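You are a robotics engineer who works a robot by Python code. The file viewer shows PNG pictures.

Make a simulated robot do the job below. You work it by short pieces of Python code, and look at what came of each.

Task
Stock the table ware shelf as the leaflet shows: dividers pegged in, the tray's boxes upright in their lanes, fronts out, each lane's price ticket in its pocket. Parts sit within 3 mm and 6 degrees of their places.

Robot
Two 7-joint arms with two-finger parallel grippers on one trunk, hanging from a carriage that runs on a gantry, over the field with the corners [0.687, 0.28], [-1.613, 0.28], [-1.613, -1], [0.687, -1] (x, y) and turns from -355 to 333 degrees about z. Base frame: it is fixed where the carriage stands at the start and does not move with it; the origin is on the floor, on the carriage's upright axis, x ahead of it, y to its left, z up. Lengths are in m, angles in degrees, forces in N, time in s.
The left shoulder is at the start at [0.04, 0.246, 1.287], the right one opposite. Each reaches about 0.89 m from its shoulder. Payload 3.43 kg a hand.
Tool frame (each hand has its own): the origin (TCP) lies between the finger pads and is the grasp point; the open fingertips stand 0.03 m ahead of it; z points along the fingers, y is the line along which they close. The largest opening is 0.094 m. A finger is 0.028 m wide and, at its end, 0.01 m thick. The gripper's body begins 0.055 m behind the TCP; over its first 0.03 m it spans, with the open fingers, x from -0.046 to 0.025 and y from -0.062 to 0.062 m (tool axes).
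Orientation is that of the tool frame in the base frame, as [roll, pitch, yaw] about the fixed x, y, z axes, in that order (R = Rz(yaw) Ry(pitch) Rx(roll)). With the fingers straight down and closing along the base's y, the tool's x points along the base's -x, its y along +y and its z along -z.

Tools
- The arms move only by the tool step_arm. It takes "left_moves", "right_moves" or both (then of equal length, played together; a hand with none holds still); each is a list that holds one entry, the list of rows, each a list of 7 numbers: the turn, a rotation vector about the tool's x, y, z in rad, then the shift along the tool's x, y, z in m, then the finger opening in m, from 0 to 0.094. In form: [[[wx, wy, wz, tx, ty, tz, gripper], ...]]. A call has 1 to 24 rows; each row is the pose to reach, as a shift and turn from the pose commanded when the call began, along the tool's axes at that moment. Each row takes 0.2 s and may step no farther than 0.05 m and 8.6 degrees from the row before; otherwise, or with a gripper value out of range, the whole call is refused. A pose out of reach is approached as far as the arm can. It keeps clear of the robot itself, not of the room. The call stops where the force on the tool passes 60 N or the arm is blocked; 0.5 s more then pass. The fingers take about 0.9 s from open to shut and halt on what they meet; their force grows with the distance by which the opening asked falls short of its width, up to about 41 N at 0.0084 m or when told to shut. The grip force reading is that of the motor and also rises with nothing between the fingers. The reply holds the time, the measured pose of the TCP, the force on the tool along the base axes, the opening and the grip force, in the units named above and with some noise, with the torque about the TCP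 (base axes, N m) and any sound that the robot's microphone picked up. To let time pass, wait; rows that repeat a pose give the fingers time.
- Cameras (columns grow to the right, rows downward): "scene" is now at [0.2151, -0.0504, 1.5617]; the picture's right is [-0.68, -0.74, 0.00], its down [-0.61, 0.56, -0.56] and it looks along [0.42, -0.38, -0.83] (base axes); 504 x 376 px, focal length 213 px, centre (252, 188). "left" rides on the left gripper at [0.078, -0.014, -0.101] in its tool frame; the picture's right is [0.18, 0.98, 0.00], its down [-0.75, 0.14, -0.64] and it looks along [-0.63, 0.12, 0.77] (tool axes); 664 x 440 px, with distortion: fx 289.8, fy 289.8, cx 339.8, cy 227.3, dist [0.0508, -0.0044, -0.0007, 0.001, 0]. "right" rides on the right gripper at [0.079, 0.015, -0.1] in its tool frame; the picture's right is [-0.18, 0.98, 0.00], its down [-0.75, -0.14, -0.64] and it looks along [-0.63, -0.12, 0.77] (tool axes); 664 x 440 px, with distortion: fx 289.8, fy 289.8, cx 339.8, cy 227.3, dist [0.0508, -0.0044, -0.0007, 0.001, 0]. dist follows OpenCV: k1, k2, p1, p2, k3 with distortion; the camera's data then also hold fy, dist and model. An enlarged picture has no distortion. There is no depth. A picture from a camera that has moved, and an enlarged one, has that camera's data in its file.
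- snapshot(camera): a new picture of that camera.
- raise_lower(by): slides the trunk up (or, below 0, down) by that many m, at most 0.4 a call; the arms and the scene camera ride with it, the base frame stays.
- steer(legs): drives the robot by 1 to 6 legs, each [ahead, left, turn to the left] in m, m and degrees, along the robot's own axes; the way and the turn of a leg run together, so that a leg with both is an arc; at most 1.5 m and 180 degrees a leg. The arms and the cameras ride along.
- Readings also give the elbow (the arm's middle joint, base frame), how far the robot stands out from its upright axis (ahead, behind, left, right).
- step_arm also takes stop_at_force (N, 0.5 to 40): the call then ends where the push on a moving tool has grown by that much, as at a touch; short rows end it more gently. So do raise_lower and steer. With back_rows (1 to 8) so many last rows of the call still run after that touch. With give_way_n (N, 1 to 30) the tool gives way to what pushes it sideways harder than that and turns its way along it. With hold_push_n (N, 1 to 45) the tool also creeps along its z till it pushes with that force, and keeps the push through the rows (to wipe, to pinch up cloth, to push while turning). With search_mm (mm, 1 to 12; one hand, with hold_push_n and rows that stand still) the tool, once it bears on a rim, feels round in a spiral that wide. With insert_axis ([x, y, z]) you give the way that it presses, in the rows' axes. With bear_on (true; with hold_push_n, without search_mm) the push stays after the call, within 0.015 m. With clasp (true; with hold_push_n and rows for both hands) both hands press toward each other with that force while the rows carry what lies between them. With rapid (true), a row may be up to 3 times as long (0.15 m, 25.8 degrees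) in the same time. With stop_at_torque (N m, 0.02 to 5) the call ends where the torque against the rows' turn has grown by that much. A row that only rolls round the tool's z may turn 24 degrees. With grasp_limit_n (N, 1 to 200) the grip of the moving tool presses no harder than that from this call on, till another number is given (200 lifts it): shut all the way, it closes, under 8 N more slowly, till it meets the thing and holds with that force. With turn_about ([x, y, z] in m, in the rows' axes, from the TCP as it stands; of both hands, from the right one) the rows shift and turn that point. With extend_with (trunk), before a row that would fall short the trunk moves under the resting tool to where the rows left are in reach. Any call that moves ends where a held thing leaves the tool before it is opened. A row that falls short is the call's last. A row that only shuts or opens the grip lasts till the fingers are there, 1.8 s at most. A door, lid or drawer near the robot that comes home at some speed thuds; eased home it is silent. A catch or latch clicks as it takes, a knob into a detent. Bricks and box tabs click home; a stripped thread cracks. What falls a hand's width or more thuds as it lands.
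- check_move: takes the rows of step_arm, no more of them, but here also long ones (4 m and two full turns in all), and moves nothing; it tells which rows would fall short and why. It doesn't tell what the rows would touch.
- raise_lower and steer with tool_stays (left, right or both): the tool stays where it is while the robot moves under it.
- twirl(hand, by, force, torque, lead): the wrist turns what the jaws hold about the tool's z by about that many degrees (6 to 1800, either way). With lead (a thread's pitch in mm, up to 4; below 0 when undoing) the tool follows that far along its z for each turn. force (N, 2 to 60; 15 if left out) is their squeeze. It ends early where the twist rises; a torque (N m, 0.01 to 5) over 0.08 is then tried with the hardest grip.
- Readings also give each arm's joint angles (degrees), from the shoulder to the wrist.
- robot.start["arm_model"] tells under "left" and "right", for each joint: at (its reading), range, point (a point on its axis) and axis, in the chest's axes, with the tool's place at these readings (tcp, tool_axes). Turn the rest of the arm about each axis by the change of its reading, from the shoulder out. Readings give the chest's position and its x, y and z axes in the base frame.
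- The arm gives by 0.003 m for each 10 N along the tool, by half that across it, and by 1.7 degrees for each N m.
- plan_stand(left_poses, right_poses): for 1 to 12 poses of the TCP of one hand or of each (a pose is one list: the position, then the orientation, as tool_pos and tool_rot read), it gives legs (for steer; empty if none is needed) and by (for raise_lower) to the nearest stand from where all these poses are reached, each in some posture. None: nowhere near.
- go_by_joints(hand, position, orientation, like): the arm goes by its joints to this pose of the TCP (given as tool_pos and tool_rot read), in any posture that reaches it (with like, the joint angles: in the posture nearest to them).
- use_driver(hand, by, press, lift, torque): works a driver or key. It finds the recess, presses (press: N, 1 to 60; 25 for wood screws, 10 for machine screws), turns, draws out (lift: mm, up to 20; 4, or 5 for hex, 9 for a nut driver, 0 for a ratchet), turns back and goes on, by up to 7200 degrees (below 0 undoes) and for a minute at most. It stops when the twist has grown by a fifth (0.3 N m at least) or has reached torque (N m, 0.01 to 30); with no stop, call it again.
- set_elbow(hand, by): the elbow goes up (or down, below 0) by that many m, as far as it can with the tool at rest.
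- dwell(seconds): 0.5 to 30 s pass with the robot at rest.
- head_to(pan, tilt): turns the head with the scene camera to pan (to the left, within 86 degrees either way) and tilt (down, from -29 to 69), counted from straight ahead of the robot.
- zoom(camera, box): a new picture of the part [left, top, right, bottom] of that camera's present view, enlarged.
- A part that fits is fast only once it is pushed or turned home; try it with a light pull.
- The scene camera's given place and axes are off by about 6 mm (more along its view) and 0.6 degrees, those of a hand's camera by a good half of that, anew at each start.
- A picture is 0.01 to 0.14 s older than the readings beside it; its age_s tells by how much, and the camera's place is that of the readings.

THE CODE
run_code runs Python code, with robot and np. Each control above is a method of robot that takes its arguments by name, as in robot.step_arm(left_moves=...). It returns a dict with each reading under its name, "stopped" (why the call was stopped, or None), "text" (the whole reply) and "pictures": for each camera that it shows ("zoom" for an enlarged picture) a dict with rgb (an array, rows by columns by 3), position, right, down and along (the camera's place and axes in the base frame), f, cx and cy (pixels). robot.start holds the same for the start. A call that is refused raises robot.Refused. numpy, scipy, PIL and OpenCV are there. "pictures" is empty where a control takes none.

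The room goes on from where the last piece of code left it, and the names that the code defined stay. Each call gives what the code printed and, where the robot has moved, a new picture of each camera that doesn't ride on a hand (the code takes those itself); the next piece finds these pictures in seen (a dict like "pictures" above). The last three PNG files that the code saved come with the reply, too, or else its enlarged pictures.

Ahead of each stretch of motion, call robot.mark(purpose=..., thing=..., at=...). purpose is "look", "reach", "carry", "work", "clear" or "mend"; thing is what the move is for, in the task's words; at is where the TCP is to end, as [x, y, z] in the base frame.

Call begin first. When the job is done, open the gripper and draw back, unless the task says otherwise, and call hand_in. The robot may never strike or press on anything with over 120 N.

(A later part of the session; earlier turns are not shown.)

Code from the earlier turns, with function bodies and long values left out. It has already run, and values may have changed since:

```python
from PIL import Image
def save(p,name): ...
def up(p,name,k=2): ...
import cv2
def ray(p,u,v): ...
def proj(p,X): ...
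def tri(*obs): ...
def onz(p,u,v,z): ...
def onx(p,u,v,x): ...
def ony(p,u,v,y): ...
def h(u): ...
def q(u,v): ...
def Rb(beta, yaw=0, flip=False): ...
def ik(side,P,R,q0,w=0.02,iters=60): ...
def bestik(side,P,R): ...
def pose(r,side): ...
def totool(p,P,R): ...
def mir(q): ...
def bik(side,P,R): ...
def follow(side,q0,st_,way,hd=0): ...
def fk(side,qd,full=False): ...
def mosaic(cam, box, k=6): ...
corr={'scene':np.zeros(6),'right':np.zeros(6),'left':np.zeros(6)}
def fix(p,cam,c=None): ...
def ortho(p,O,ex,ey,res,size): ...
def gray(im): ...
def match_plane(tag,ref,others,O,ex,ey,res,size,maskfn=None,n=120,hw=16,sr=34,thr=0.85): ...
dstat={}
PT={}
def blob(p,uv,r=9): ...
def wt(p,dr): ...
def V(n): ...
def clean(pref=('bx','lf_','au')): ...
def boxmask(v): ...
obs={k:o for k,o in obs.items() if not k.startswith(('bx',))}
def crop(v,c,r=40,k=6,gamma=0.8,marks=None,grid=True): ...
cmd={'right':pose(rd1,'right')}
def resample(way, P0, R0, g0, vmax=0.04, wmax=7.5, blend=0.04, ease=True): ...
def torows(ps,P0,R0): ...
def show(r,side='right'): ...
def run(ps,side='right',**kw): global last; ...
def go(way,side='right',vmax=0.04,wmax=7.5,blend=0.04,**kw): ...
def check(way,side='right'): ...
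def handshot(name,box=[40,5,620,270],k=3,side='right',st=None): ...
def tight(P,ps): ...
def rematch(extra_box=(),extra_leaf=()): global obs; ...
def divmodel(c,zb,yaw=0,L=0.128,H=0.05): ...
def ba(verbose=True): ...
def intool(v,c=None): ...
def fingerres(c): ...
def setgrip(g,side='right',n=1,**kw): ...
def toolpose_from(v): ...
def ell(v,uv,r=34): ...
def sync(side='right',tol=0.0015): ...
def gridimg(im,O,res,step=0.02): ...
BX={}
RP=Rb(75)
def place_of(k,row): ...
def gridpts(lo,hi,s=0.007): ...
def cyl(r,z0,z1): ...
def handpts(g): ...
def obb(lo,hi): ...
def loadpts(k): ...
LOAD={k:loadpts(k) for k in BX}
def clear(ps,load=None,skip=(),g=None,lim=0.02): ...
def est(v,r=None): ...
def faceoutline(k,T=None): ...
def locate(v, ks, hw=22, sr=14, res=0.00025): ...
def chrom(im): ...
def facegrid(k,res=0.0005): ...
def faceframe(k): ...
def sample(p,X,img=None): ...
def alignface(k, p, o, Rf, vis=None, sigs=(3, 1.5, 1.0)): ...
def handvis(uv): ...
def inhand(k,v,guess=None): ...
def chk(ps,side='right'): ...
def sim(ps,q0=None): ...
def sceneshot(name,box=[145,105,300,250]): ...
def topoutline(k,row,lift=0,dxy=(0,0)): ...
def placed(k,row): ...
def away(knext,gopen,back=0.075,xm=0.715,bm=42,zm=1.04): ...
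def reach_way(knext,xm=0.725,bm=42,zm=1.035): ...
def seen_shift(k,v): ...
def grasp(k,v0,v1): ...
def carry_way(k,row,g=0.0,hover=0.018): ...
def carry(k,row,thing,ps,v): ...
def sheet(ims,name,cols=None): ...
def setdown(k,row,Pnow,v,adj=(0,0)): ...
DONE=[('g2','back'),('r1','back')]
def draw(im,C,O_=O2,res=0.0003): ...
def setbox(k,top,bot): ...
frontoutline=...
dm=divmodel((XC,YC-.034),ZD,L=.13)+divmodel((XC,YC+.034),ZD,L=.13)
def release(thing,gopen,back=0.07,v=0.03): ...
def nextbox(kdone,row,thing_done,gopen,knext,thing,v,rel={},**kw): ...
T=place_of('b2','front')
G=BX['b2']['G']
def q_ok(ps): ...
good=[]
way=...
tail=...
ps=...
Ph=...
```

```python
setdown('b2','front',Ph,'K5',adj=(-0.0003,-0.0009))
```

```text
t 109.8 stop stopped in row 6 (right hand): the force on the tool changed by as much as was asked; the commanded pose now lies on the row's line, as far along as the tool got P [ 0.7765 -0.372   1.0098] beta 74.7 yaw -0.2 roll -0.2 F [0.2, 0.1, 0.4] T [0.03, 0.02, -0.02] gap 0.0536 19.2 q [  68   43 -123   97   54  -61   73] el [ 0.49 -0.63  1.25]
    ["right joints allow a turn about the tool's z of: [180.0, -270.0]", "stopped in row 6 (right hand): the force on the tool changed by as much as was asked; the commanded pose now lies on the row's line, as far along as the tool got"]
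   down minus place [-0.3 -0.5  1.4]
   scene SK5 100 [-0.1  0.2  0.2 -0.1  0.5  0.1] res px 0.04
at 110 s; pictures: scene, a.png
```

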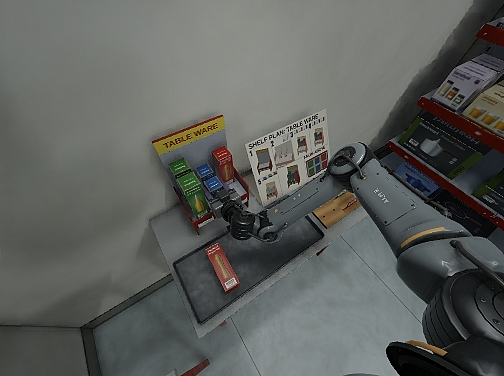

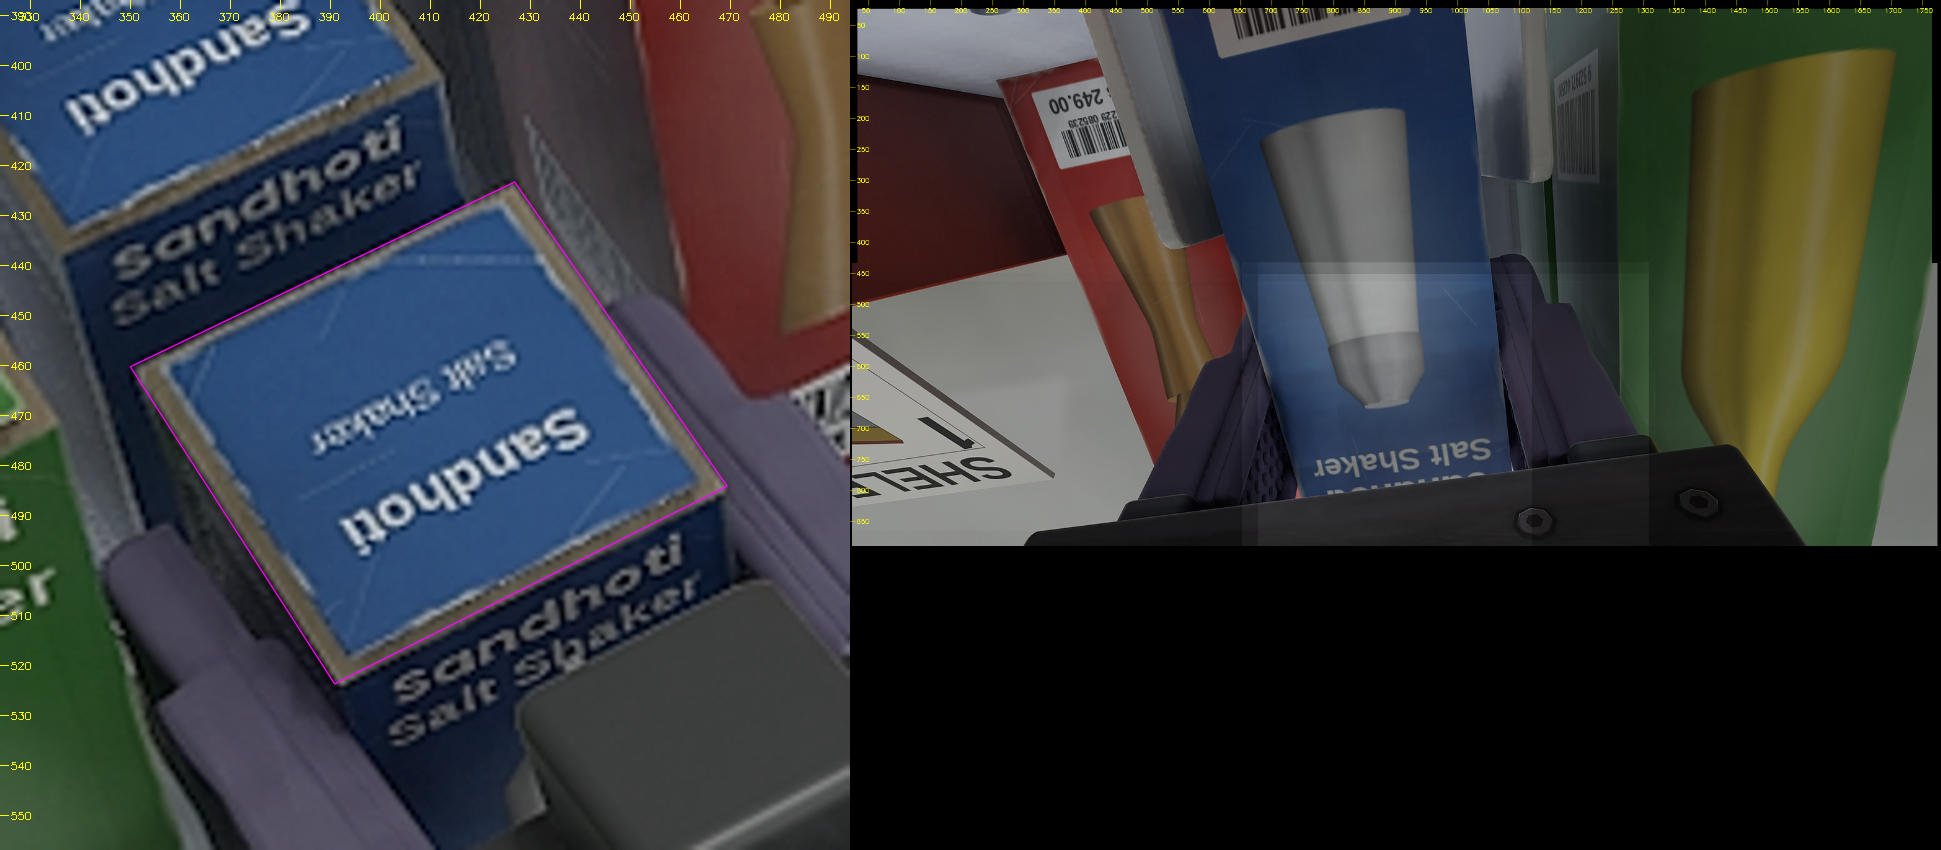

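```python
placed('b2','front'); DONE.append(('b2','front'))
P,R=cmd['right']; E=np.array([P[0]-0.062,P[1],P[2]+0.012])
assert chk([(P,R,.0588)]+resample([(E,R,.0588)],P,R,.0588,vmax=0.015,blend=0.02))
release('blue box in the front row',0.0588,back=0.062,v=0.015)
P,R=cmd['right']; b=BX['r2']; G=b['G']; good=[]
for xm,bm,zm,ym in ((0.69,45,0.99,-0.34),(0.69,40,0.98,-0.35),(0.685,35,0.97,-0.33),(0.70,45,1.0,-0.37)):
    way=[([xm,ym,zm],Rb(bm),.07),([0.65,G[1]-0.012,0.945],Rb(4,b['psi']),.072),(G+[0.016,0,0.064],b['RG'],.072)]
    ps=resample(way,P,R,.0588,vmax=0.035,wmax=7.5,blend=0.03); o=clear(ps)
    tail=[(G+[0.008,0,0.03],b['RG'],.07),(G,b['RG'],.07),(G+[0.008,0,0.03],b['RG'],.07),(G+[0.016,-.005,0.06],b['RG'],.07)]
    ok,t=q_ok(ps+tail); print('    ',t[:140])
    if ok and all(x[0]>0.01 for x in o.values()): good.append(ps)
if good:
    ps=good[0]; robot.mark(purpose='reach',thing='red box for the front row',at=list(map(float,G)))
    run(ps); handshot('L1',[40,0,640,300],3); print('   pre minus plan',((est('L1')[0]-ps[-1][0])*1000).round(1))
    sceneshot('SL1')
    sheet([crop('SL1',(390,500),(300,290),2,marks=[topoutline(k,r_) for k,r_ in DONE]),crop('L1',(900,450),(380,440),1,marks=[faceoutline('r2')])],'a.png')
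```

```text
7 every row is in reach
t 112.0 stop None P [ 0.7145 -0.3715  1.0222] beta 74.8 yaw -0.2 roll -0.3 F [0.5, 0.2, 1.3] T [0.02, -0.03, -0.03] gap 0.0585 0.1 q [  56   44 -115  106   77  -59   45] el [ 0.47 -0.64  1.21]
    ["right joints allow a turn about the tool's z of: [140.0, -230.0]"]
   clear 13 {('hand', 'g1'): (0.0166, 0), ('hand', 'b2'): (0.0184, 0), ('hand', 'r2'): (0.0159, 12)}
     every row is in reach
   clear 13 {('hand', 'g1'): (0.0165, 0), ('hand', 'b2'): (0.018, 0), ('hand', 'r2'): (0.0159, 12)}
     every row is in reach
   clear 13 {('hand', 'g1'): (0.0163, 0), ('hand', 'b2'): (0.018, 0), ('hand', 'r2'): (0.0159, 12)}
     every row is in reach
   clear 13 {('hand', 'g1'): (0.0165, 0), ('hand', 'b2'): (0.0176, 0), ('hand', 'r2'): (0.0159, 12)}
     every row is in reach
t 116.2 stop None P [ 0.6197 -0.2716  0.905 ] beta -15.2 yaw -1.9 roll -0.2 F [-0.5, 0.1, 0.4] T [-0.02, -0.01, -0.01] gap 0.0715 0.0 q [  15  -10   -5   84   -7 -114   27] el [ 0.33 -0.38  1.06]
    ["right joints allow a turn about the tool's z of: [160.0, 0.0]"]
   pre minus plan [ 0.4 -0.8 -0.4]
   scene SL1 100 [ 0.   0.4  0.2 -0.1  0.2  0.2] res px 0.03
at 116 s; pictures: scene, a.png
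```

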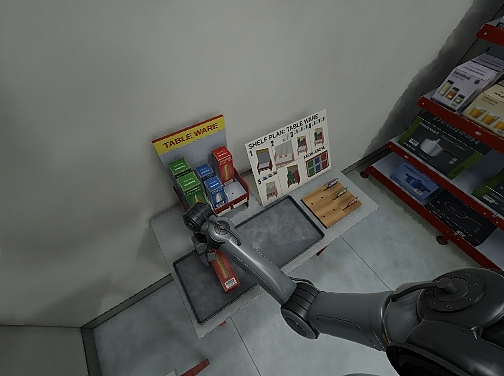

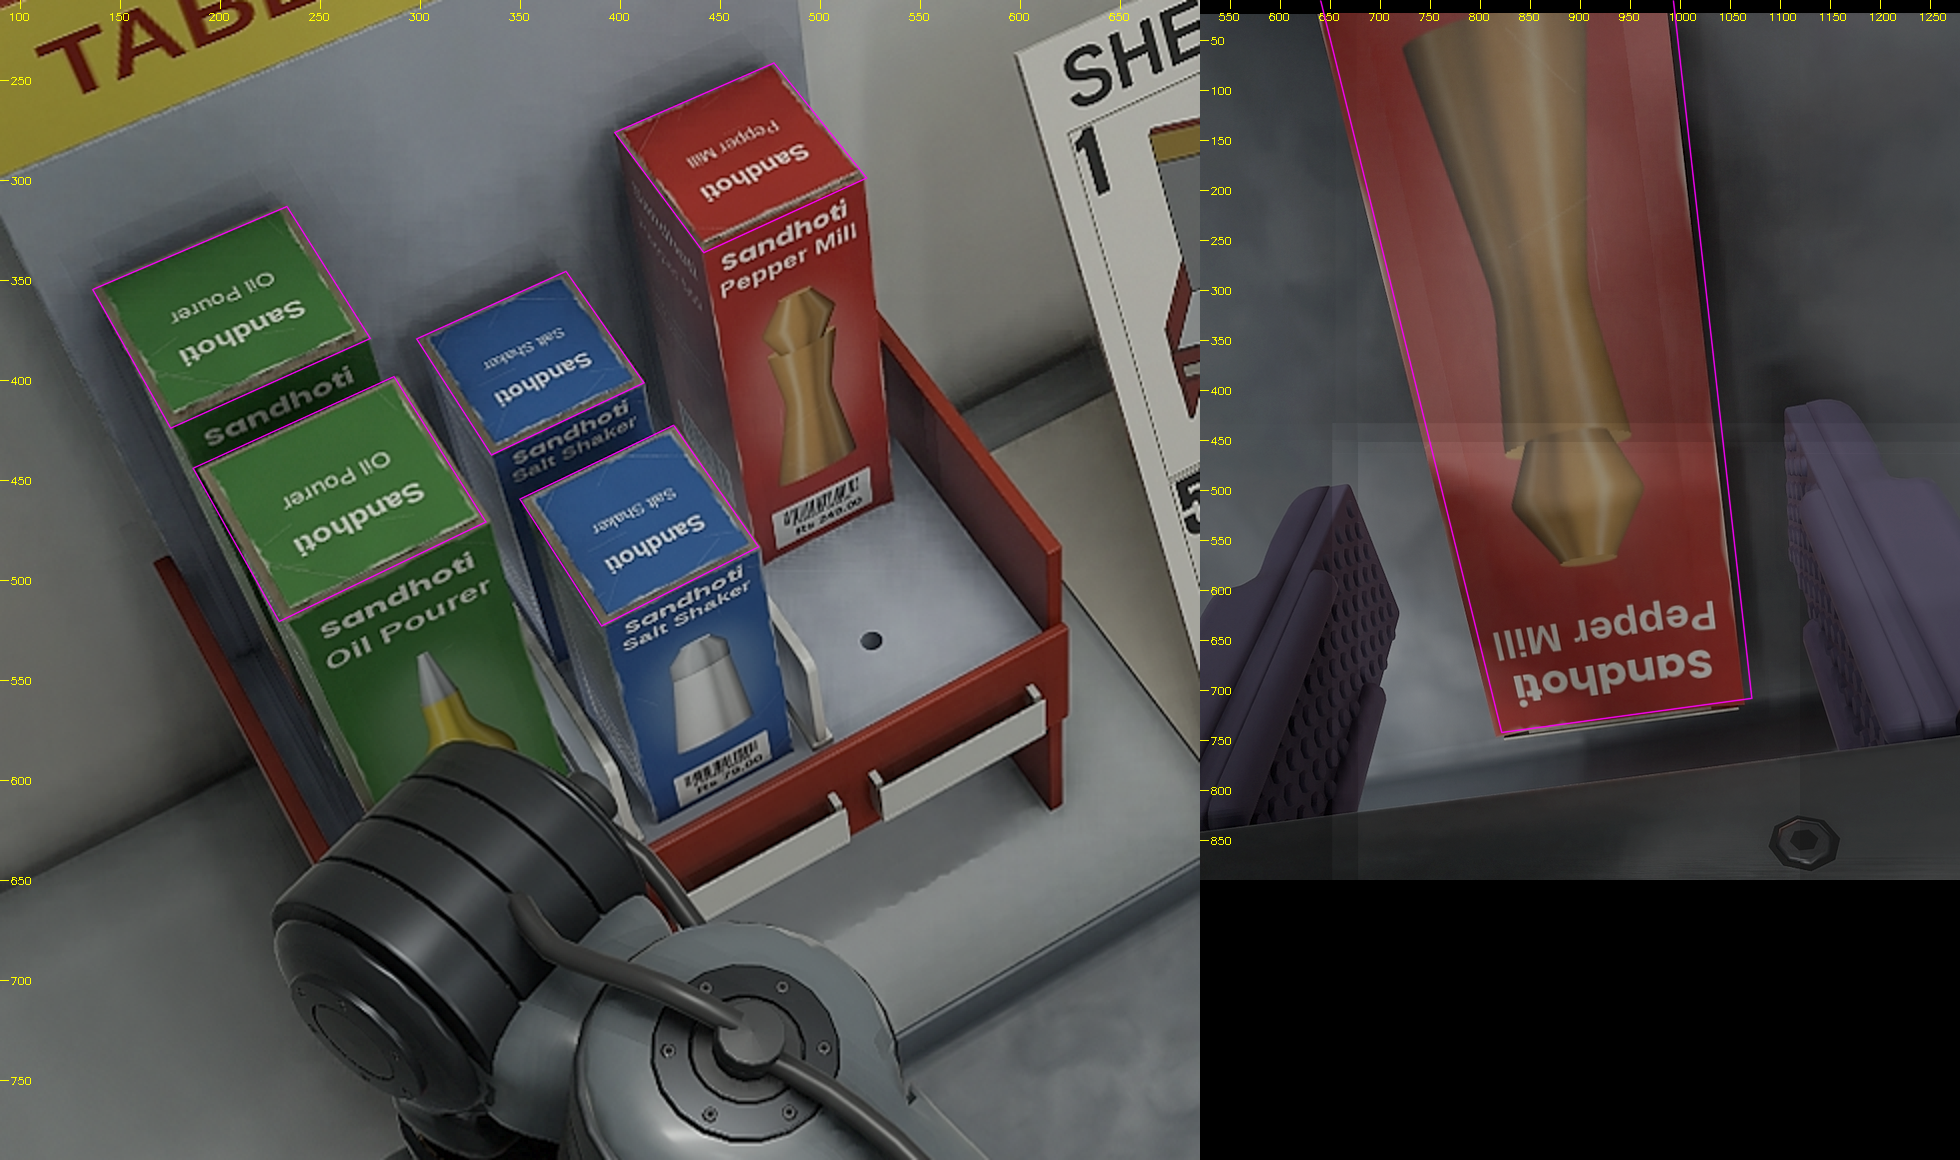

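```python
assert chk([(G+[0.008,0,0.033],b['RG'],.07),(G,b['RG'],.07)])
Pg=grasp('r2','L1','L2')
T=place_of('r2','front'); print(T); good=[]
for w1,w2,w3 in (((0.645,-0.32,0.96,12),(0.68,-0.41,1.035,48),(0.712,T[1],1.058,71)),((0.645,-0.33,0.96,20),(0.685,-0.43,1.04,52),(0.715,T[1],1.058,70)),((0.65,-0.35,0.95,5),(0.685,-0.44,1.03,42),(0.715,T[1],1.058,68))):
    way=[(G+[0.012,-0.003,0.045],Rb(-13,b['psi']),0),(w1[:3],Rb(w1[3],-1),0),(w2[:3],Rb(w2[3]),0),(w3[:3],Rb(w3[3]),0)]
    ps=resample(way,*cmd['right'],0,vmax=0.035,wmax=7.5,blend=0.025)
    tail=resample([([0.738,T[1],1.057],RP,0),(T+[-0.001,0,0.03],RP,0),(T+[-0.001,0,0.018],RP,0)],*ps[-1][:2],0,vmax=0.017,wmax=3,blend=0.01)
    o=clear(ps+tail,LOAD['r2'],skip=('r2',),g=.0595,lim=0.015); ok,t=q_ok(ps+tail); print('    ',t[:150])
    if ok: good.append((ps,tail))
Image.fromarray(crop('L2',(900,450),(500,440),1)).save('a.png')
```

```text
2 every row is in reach
t 117.4 stop None P [ 0.6023 -0.2719  0.8413] beta -15.2 yaw -2.0 roll -0.3 F [-0.2, -0.5, 0.8] T [-0.01, -0.02, 0.02] gap 0.0683 0.0 q [  12   -8   -6   77   -7 -105   27] el [ 0.31 -0.39  1.05]
    ["right joints allow a turn about the tool's z of: [210.0, -10.0]"]
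t 118.5 stop None P [ 0.6029 -0.2714  0.8399] beta -15.1 yaw -1.9 roll 0.1 F [0.3, -0.5, 0.7] T [0.01, 0.21, -0.03] gap 0.0593 19.2 q [  12   -8   -6   78   -7 -105   27] el [ 0.31 -0.39  1.05]
    ["right joints allow a turn about the tool's z of: [210.0, -10.0]"]
   grasp at [ 0.6026 -0.271   0.8405] minus plan [-1.1  0.2 -0.9]
[ 0.7783 -0.4488  1.0251]
   clear 20 {('load', 'wallR'): (0.0132, 14), ('load', 'div2'): (0.0141, 19), ('hand', 'b2'): (0.0073, 19), ('load', 'lip'): (0.0101, 19)}
     every row is in reach
   clear 20 {('load', 'wallR'): (0.0132, 14), ('load', 'div2'): (0.0141, 19), ('hand', 'b2'): (0.0073, 19), ('load', 'lip'): (0.0101, 19)}
     every row is in reach
   clear 20 {('load', 'wallR'): (0.0132, 15), ('hand', 'b2'): (0.0073, 19), ('load', 'div2'): (0.0141, 19), ('load', 'lip'): (0.0101, 19)}
     every row is in reach
at 118 s; pictures: scene, a.png
```

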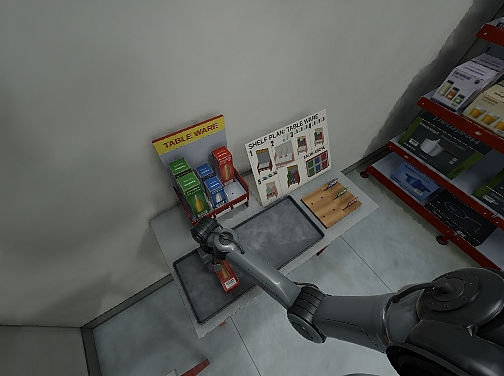

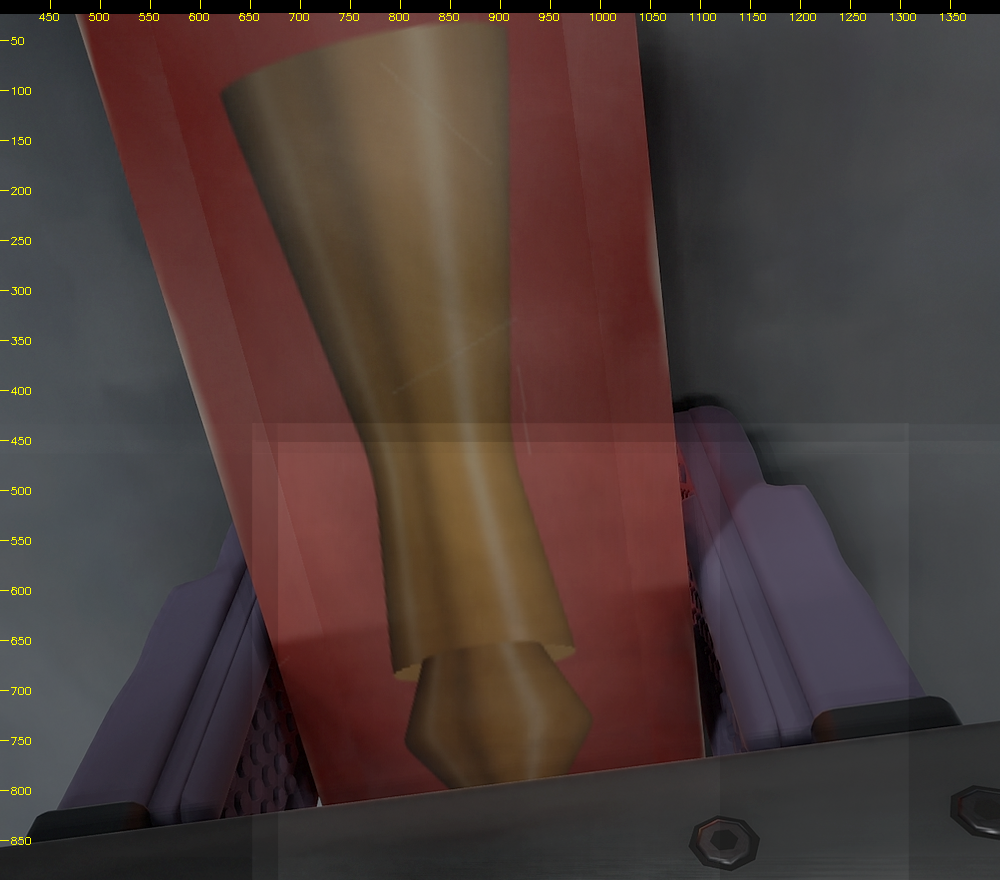

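```python
ps,tail=good[1]
Ph=carry('r2','front','red box for the front row',ps+tail,'L3')
```

```text
t 122.9 stop None P [ 0.7766 -0.4489  1.0434] beta 74.9 yaw 0.1 roll -0.2 F [0.2, -1.2, -2.3] T [0.0, -0.01, -0.04] gap 0.0593 18.6 q [  3  38 -27 107  27 -36  31] el [ 0.3  -0.64  1.1 ]
    ["right joints allow a turn about the tool's z of: [180.0, -240.0]"]
   hover minus place [-1.6  0.2 18.3] cmd [-1.  0. 18.]
   scene SL3 107 [-0.   0.5  0.2 -0.2  0.6  0.1] res px 0.04
at 123 s; pictures: scene, a.png
```

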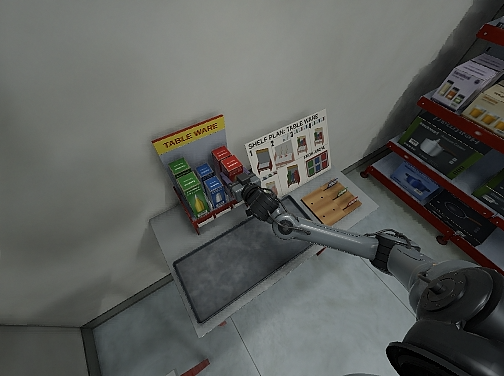

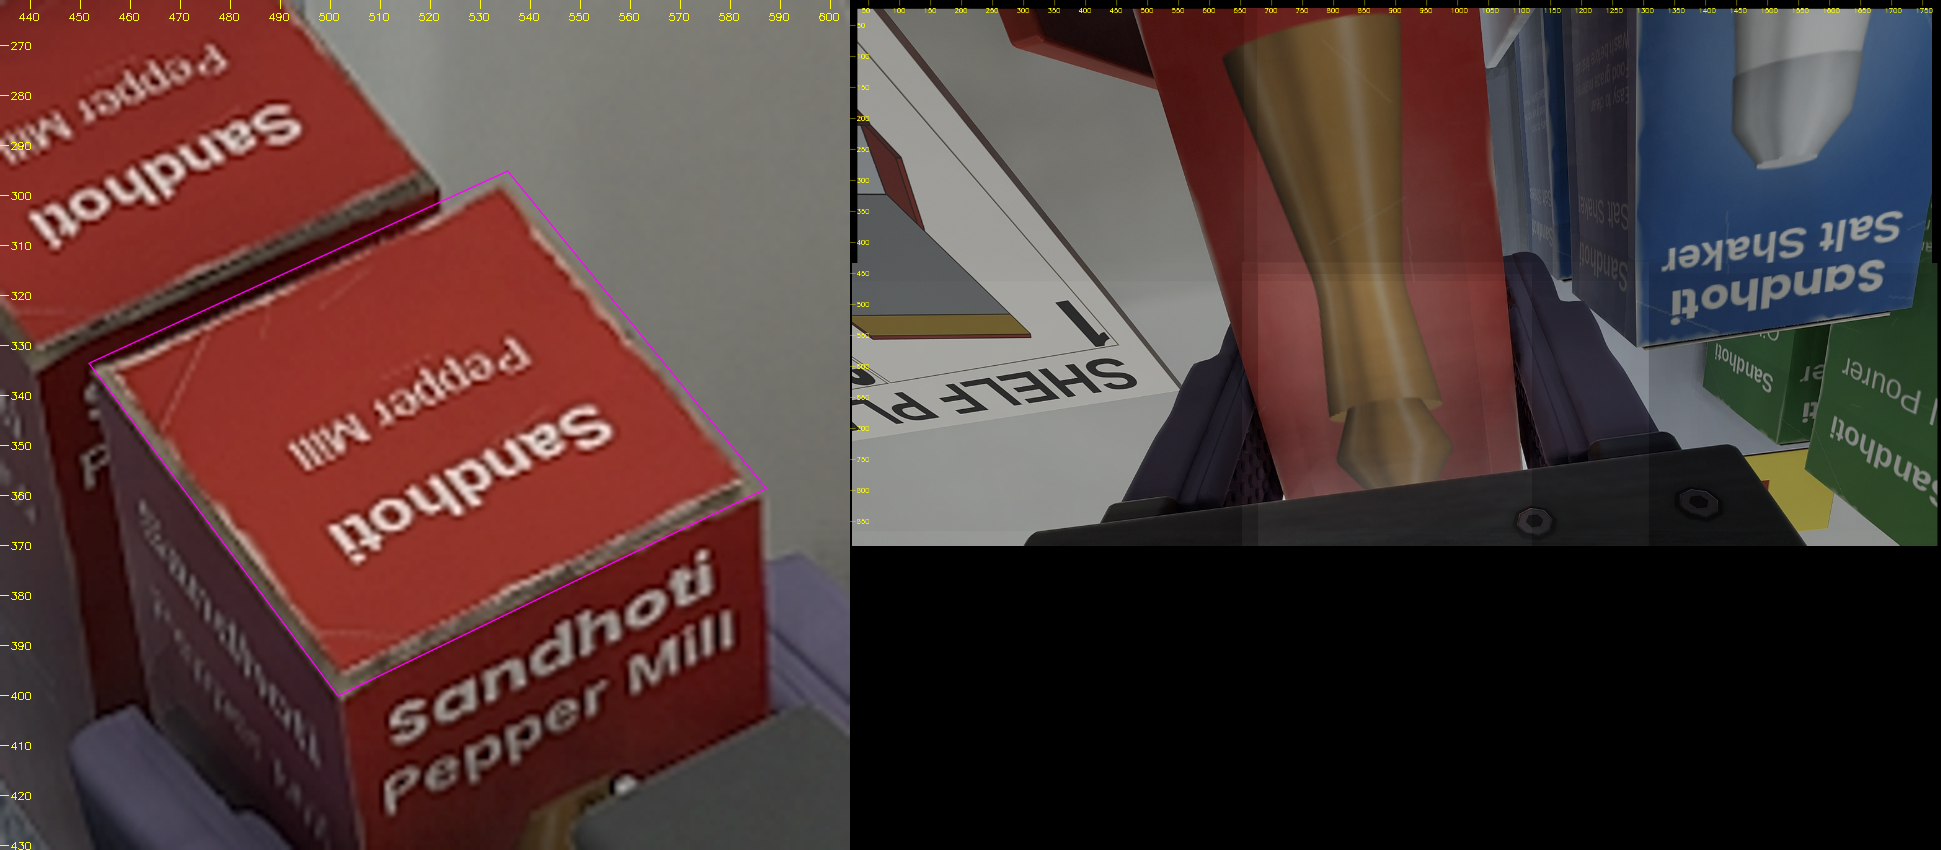

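```python
setdown('r2','front',Ph,'L4',adj=(-0.0002,-0.0001))
sheet([crop('R8',(190,90),(110,70),5),crop('R8',(490,55),(80,35),5)],'b.png')
sheet([crop('G3',(520,480),(100,70),5),crop('MR1',(1130,675),(85,45),5)],'c.png')
```

```text
t 124.7 stop stopped in row 6 (right hand): the force on the tool changed by as much as was asked; the commanded pose now lies on the row's line, as far along as the tool got P [ 0.7786 -0.4484  1.0249] beta 74.8 yaw 0.0 roll -0.1 F [-0.4, -0.8, -0.4] T [0.04, -0.08, -0.02] gap 0.0593 19.3 q [  4  37 -28 104  28 -33  31] el [ 0.3  -0.64  1.09]
    ["right joints allow a turn about the tool's z of: [180.0, -240.0]", "stopped in row 6 (right hand): the force on the tool changed by as much as was asked; the commanded pose now lies on the row's line, as far along as the tool got"]
   down minus place [0.3 0.6 0.1]
   scene SL4 106 [-0.3  0.4  0.3 -0.1  0.6  0.2] res px 0.04
at 125 s; pictures: scene, a.png, b.png, c.png
```

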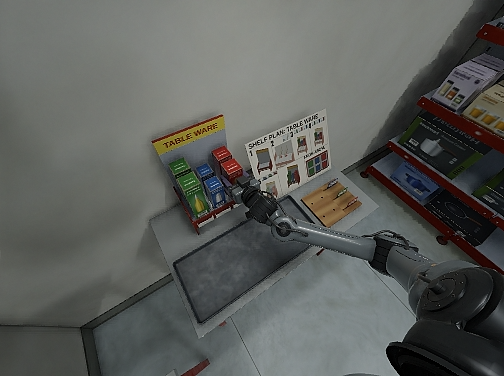

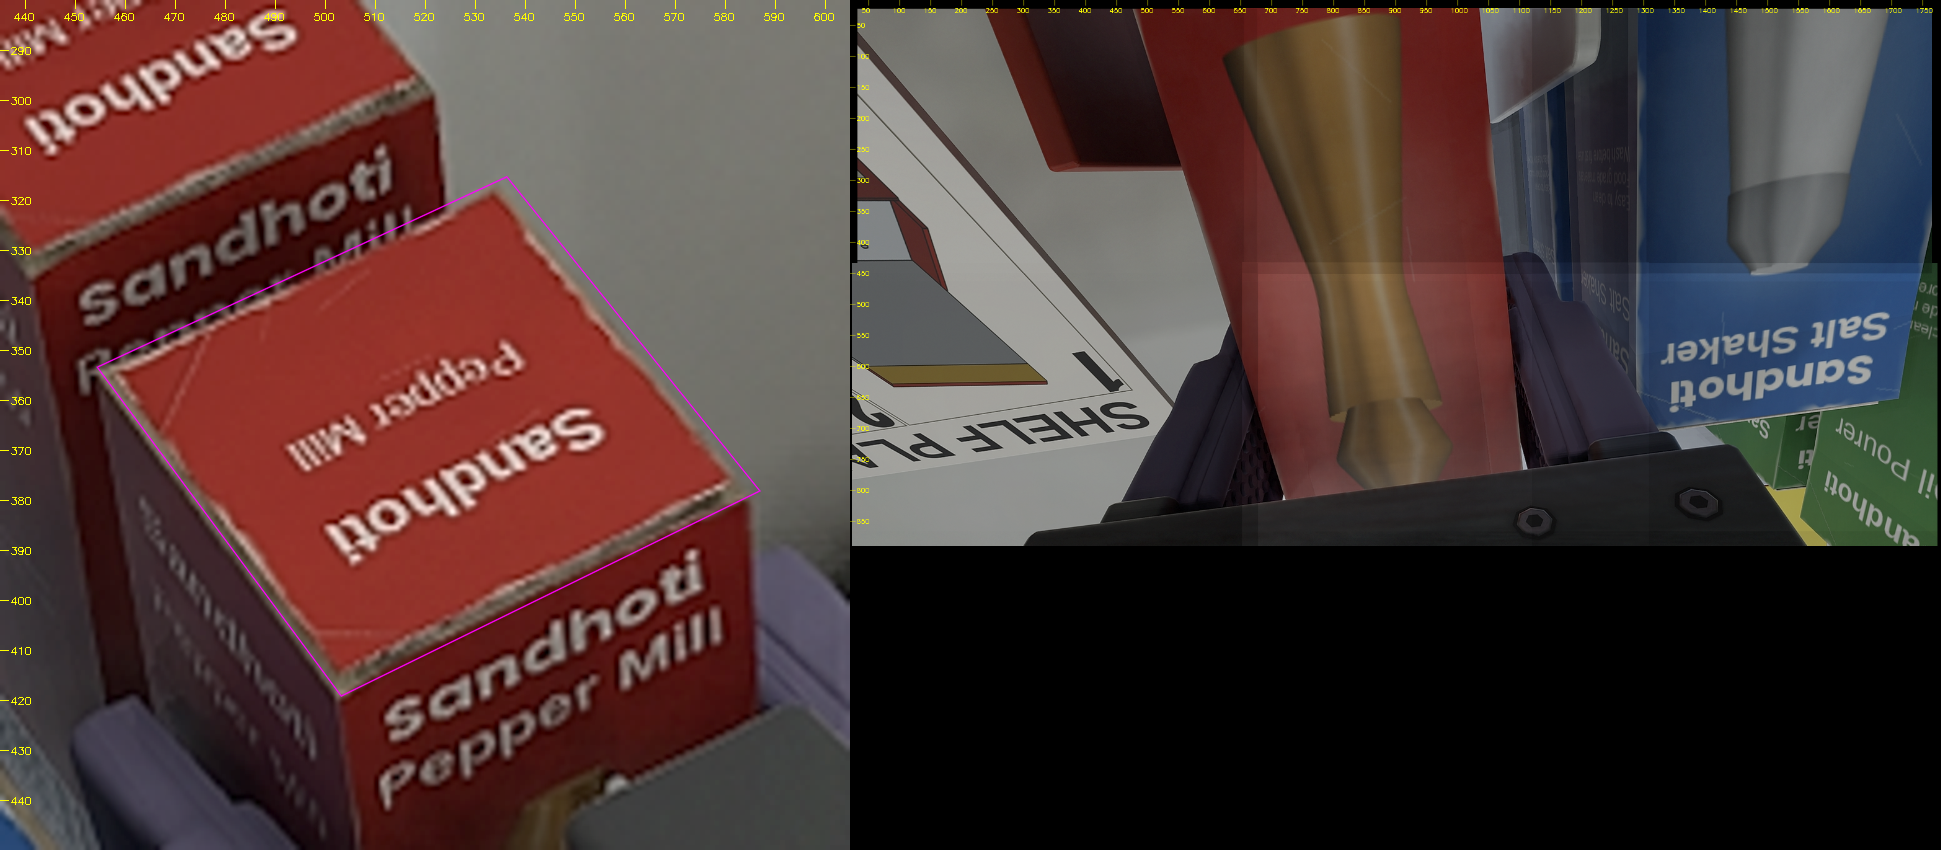

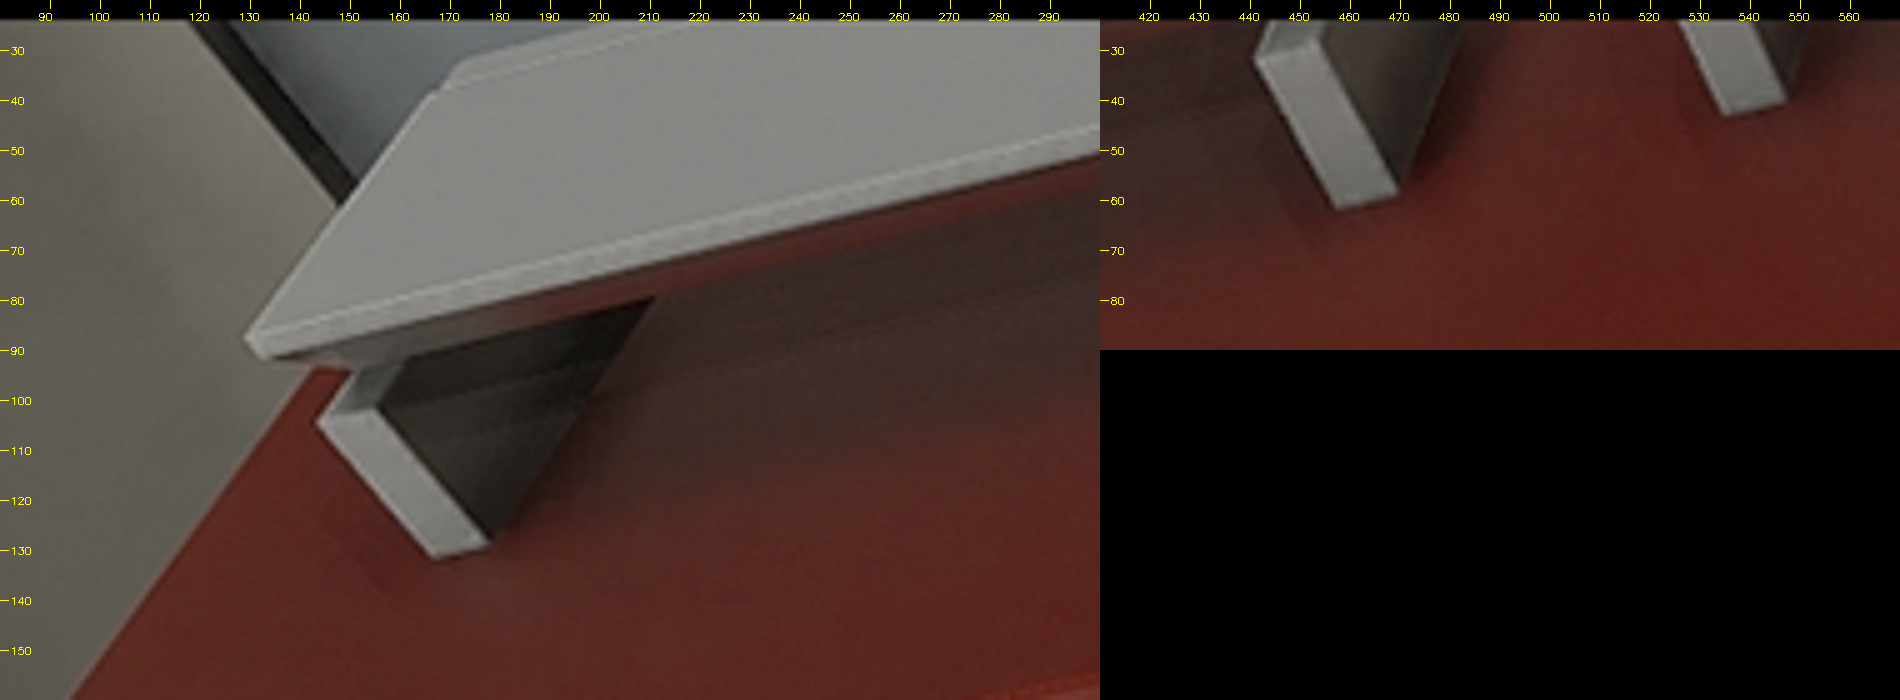

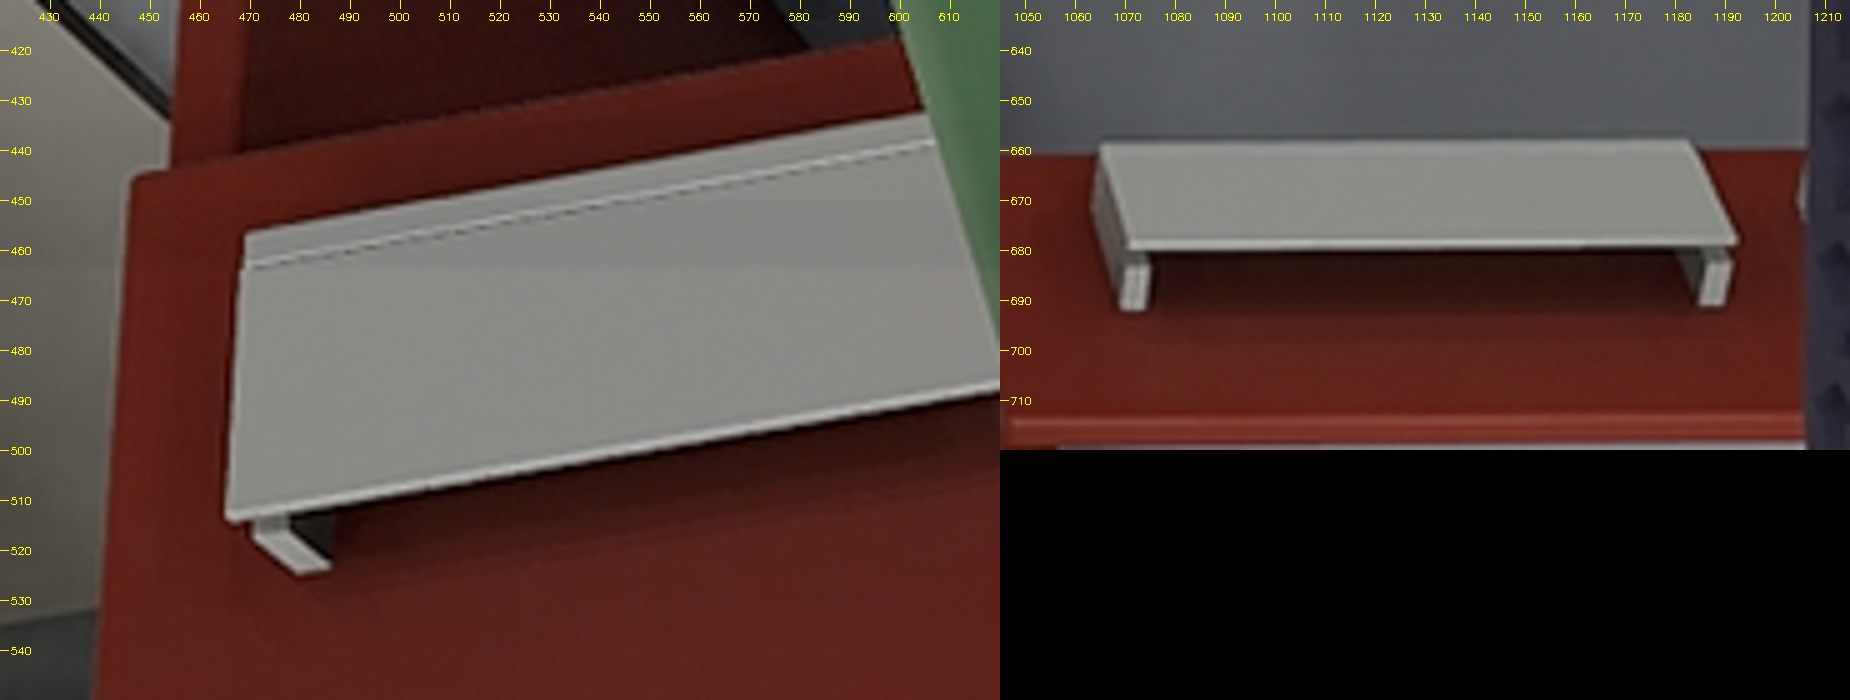

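```python
obs['pkWo']={'R8':(167,131.5),'G3':(480,524.5),'MR1':(1069,692)}
obs['pkWi']={'R8':(178,128.5),'G3':(486.5,523.5),'MR1':(1074.5,692)}
obs['pkFo']={'R8':(143.5,104.5),'G3':(470.5,517),'MR1':(1070,683)}
obs['pkPo']={'R8':(129,87),'G3':(465.5,511.5),'MR1':(1071,677.5)}
obs['pkPi']={'R8':(133,92),'G3':(466.5,514),'MR1':(1071,680)}
obs['pkPb']={'R8':(166,38.5),'G3':(468,463.5)}
obs['pkBb']={'R8':(173,32),'G3':(469,456.5)}
obs['pk3Wi']={'R8':(457.5,61.5),'MR1':(1184.5,691)}; obs['pk3Wo']={'R8':(470,58.5),'MR1':(1190,691)}
rematch(['R2','R11'],['R2','R11','R11z','G3']); clean()
bad=ba(False); print(bad,corr,dstat['G3'])
for k in obs:
    if k.startswith('pk'): print(k,PT[k])
print(PT['hF3'],PT['hB3'])
print('lip top',onx(V('G3'),437,590,0.751),onx(V('R8'),57,214,0.751),'panel bottom',onx(V('G3'),446.5,445,0.751))
print('mid pocket wall',onx(V('R8'),535,43,0.751),onx(V('R8'),547.5,40,0.751))
sheet([crop('R9',(460,380),(150,110),3),crop('R10',(420,580),(170,135),3)],'a.png')
sheet([crop('R3',(350,765),(135,105),3),crop('R2',(520,545),(100,65),5)],'b.png')
sheet([crop('R2',(285,185),(140,80),3),crop('R9',(240,110),(200,100),3)],'c.png')
```

```text
[('lfBL', 'MR1', 2.1)] {'scene': array([ 0.0033, -0.003 ,  0.0085, -0.0033,  0.0166,  0.003 ]), 'right': array([ 0.0012,  0.0068,  0.0009,  0.0063, -0.0014, -0.0022]), 'left': array([ 0.,  0., -0.,  0.,  0.,  0.])} [ 0.0005 -0.      0.0001  0.0001  0.0009  0.0001]
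pkWo [ 0.7512 -0.4808  0.9052]
pkWi [ 0.751  -0.4781  0.9055]
pkFo [ 0.7461 -0.481   0.905 ]
pkPo [ 0.7431 -0.4809  0.9048]
pkPi [ 0.7439 -0.4808  0.9052]
pkPb [ 0.7431 -0.4808  0.8862]
pkBb [ 0.7432 -0.4806  0.8834]
pk3Wi [ 0.7512 -0.4195  0.9048]
pk3Wo [ 0.751  -0.4167  0.9053]
[ 0.7864 -0.3718  0.9204] [ 0.8619 -0.3719  0.9197]
lip top [ 0.751  -0.4948  0.9274] [ 0.751  -0.4938  0.9285] panel bottom [ 0.751 -0.495  0.871]
mid pocket wall [ 0.751  -0.4037  0.9054] [ 0.751  -0.4012  0.9054]
at 125 s; pictures: a.png, b.png, c.png
```

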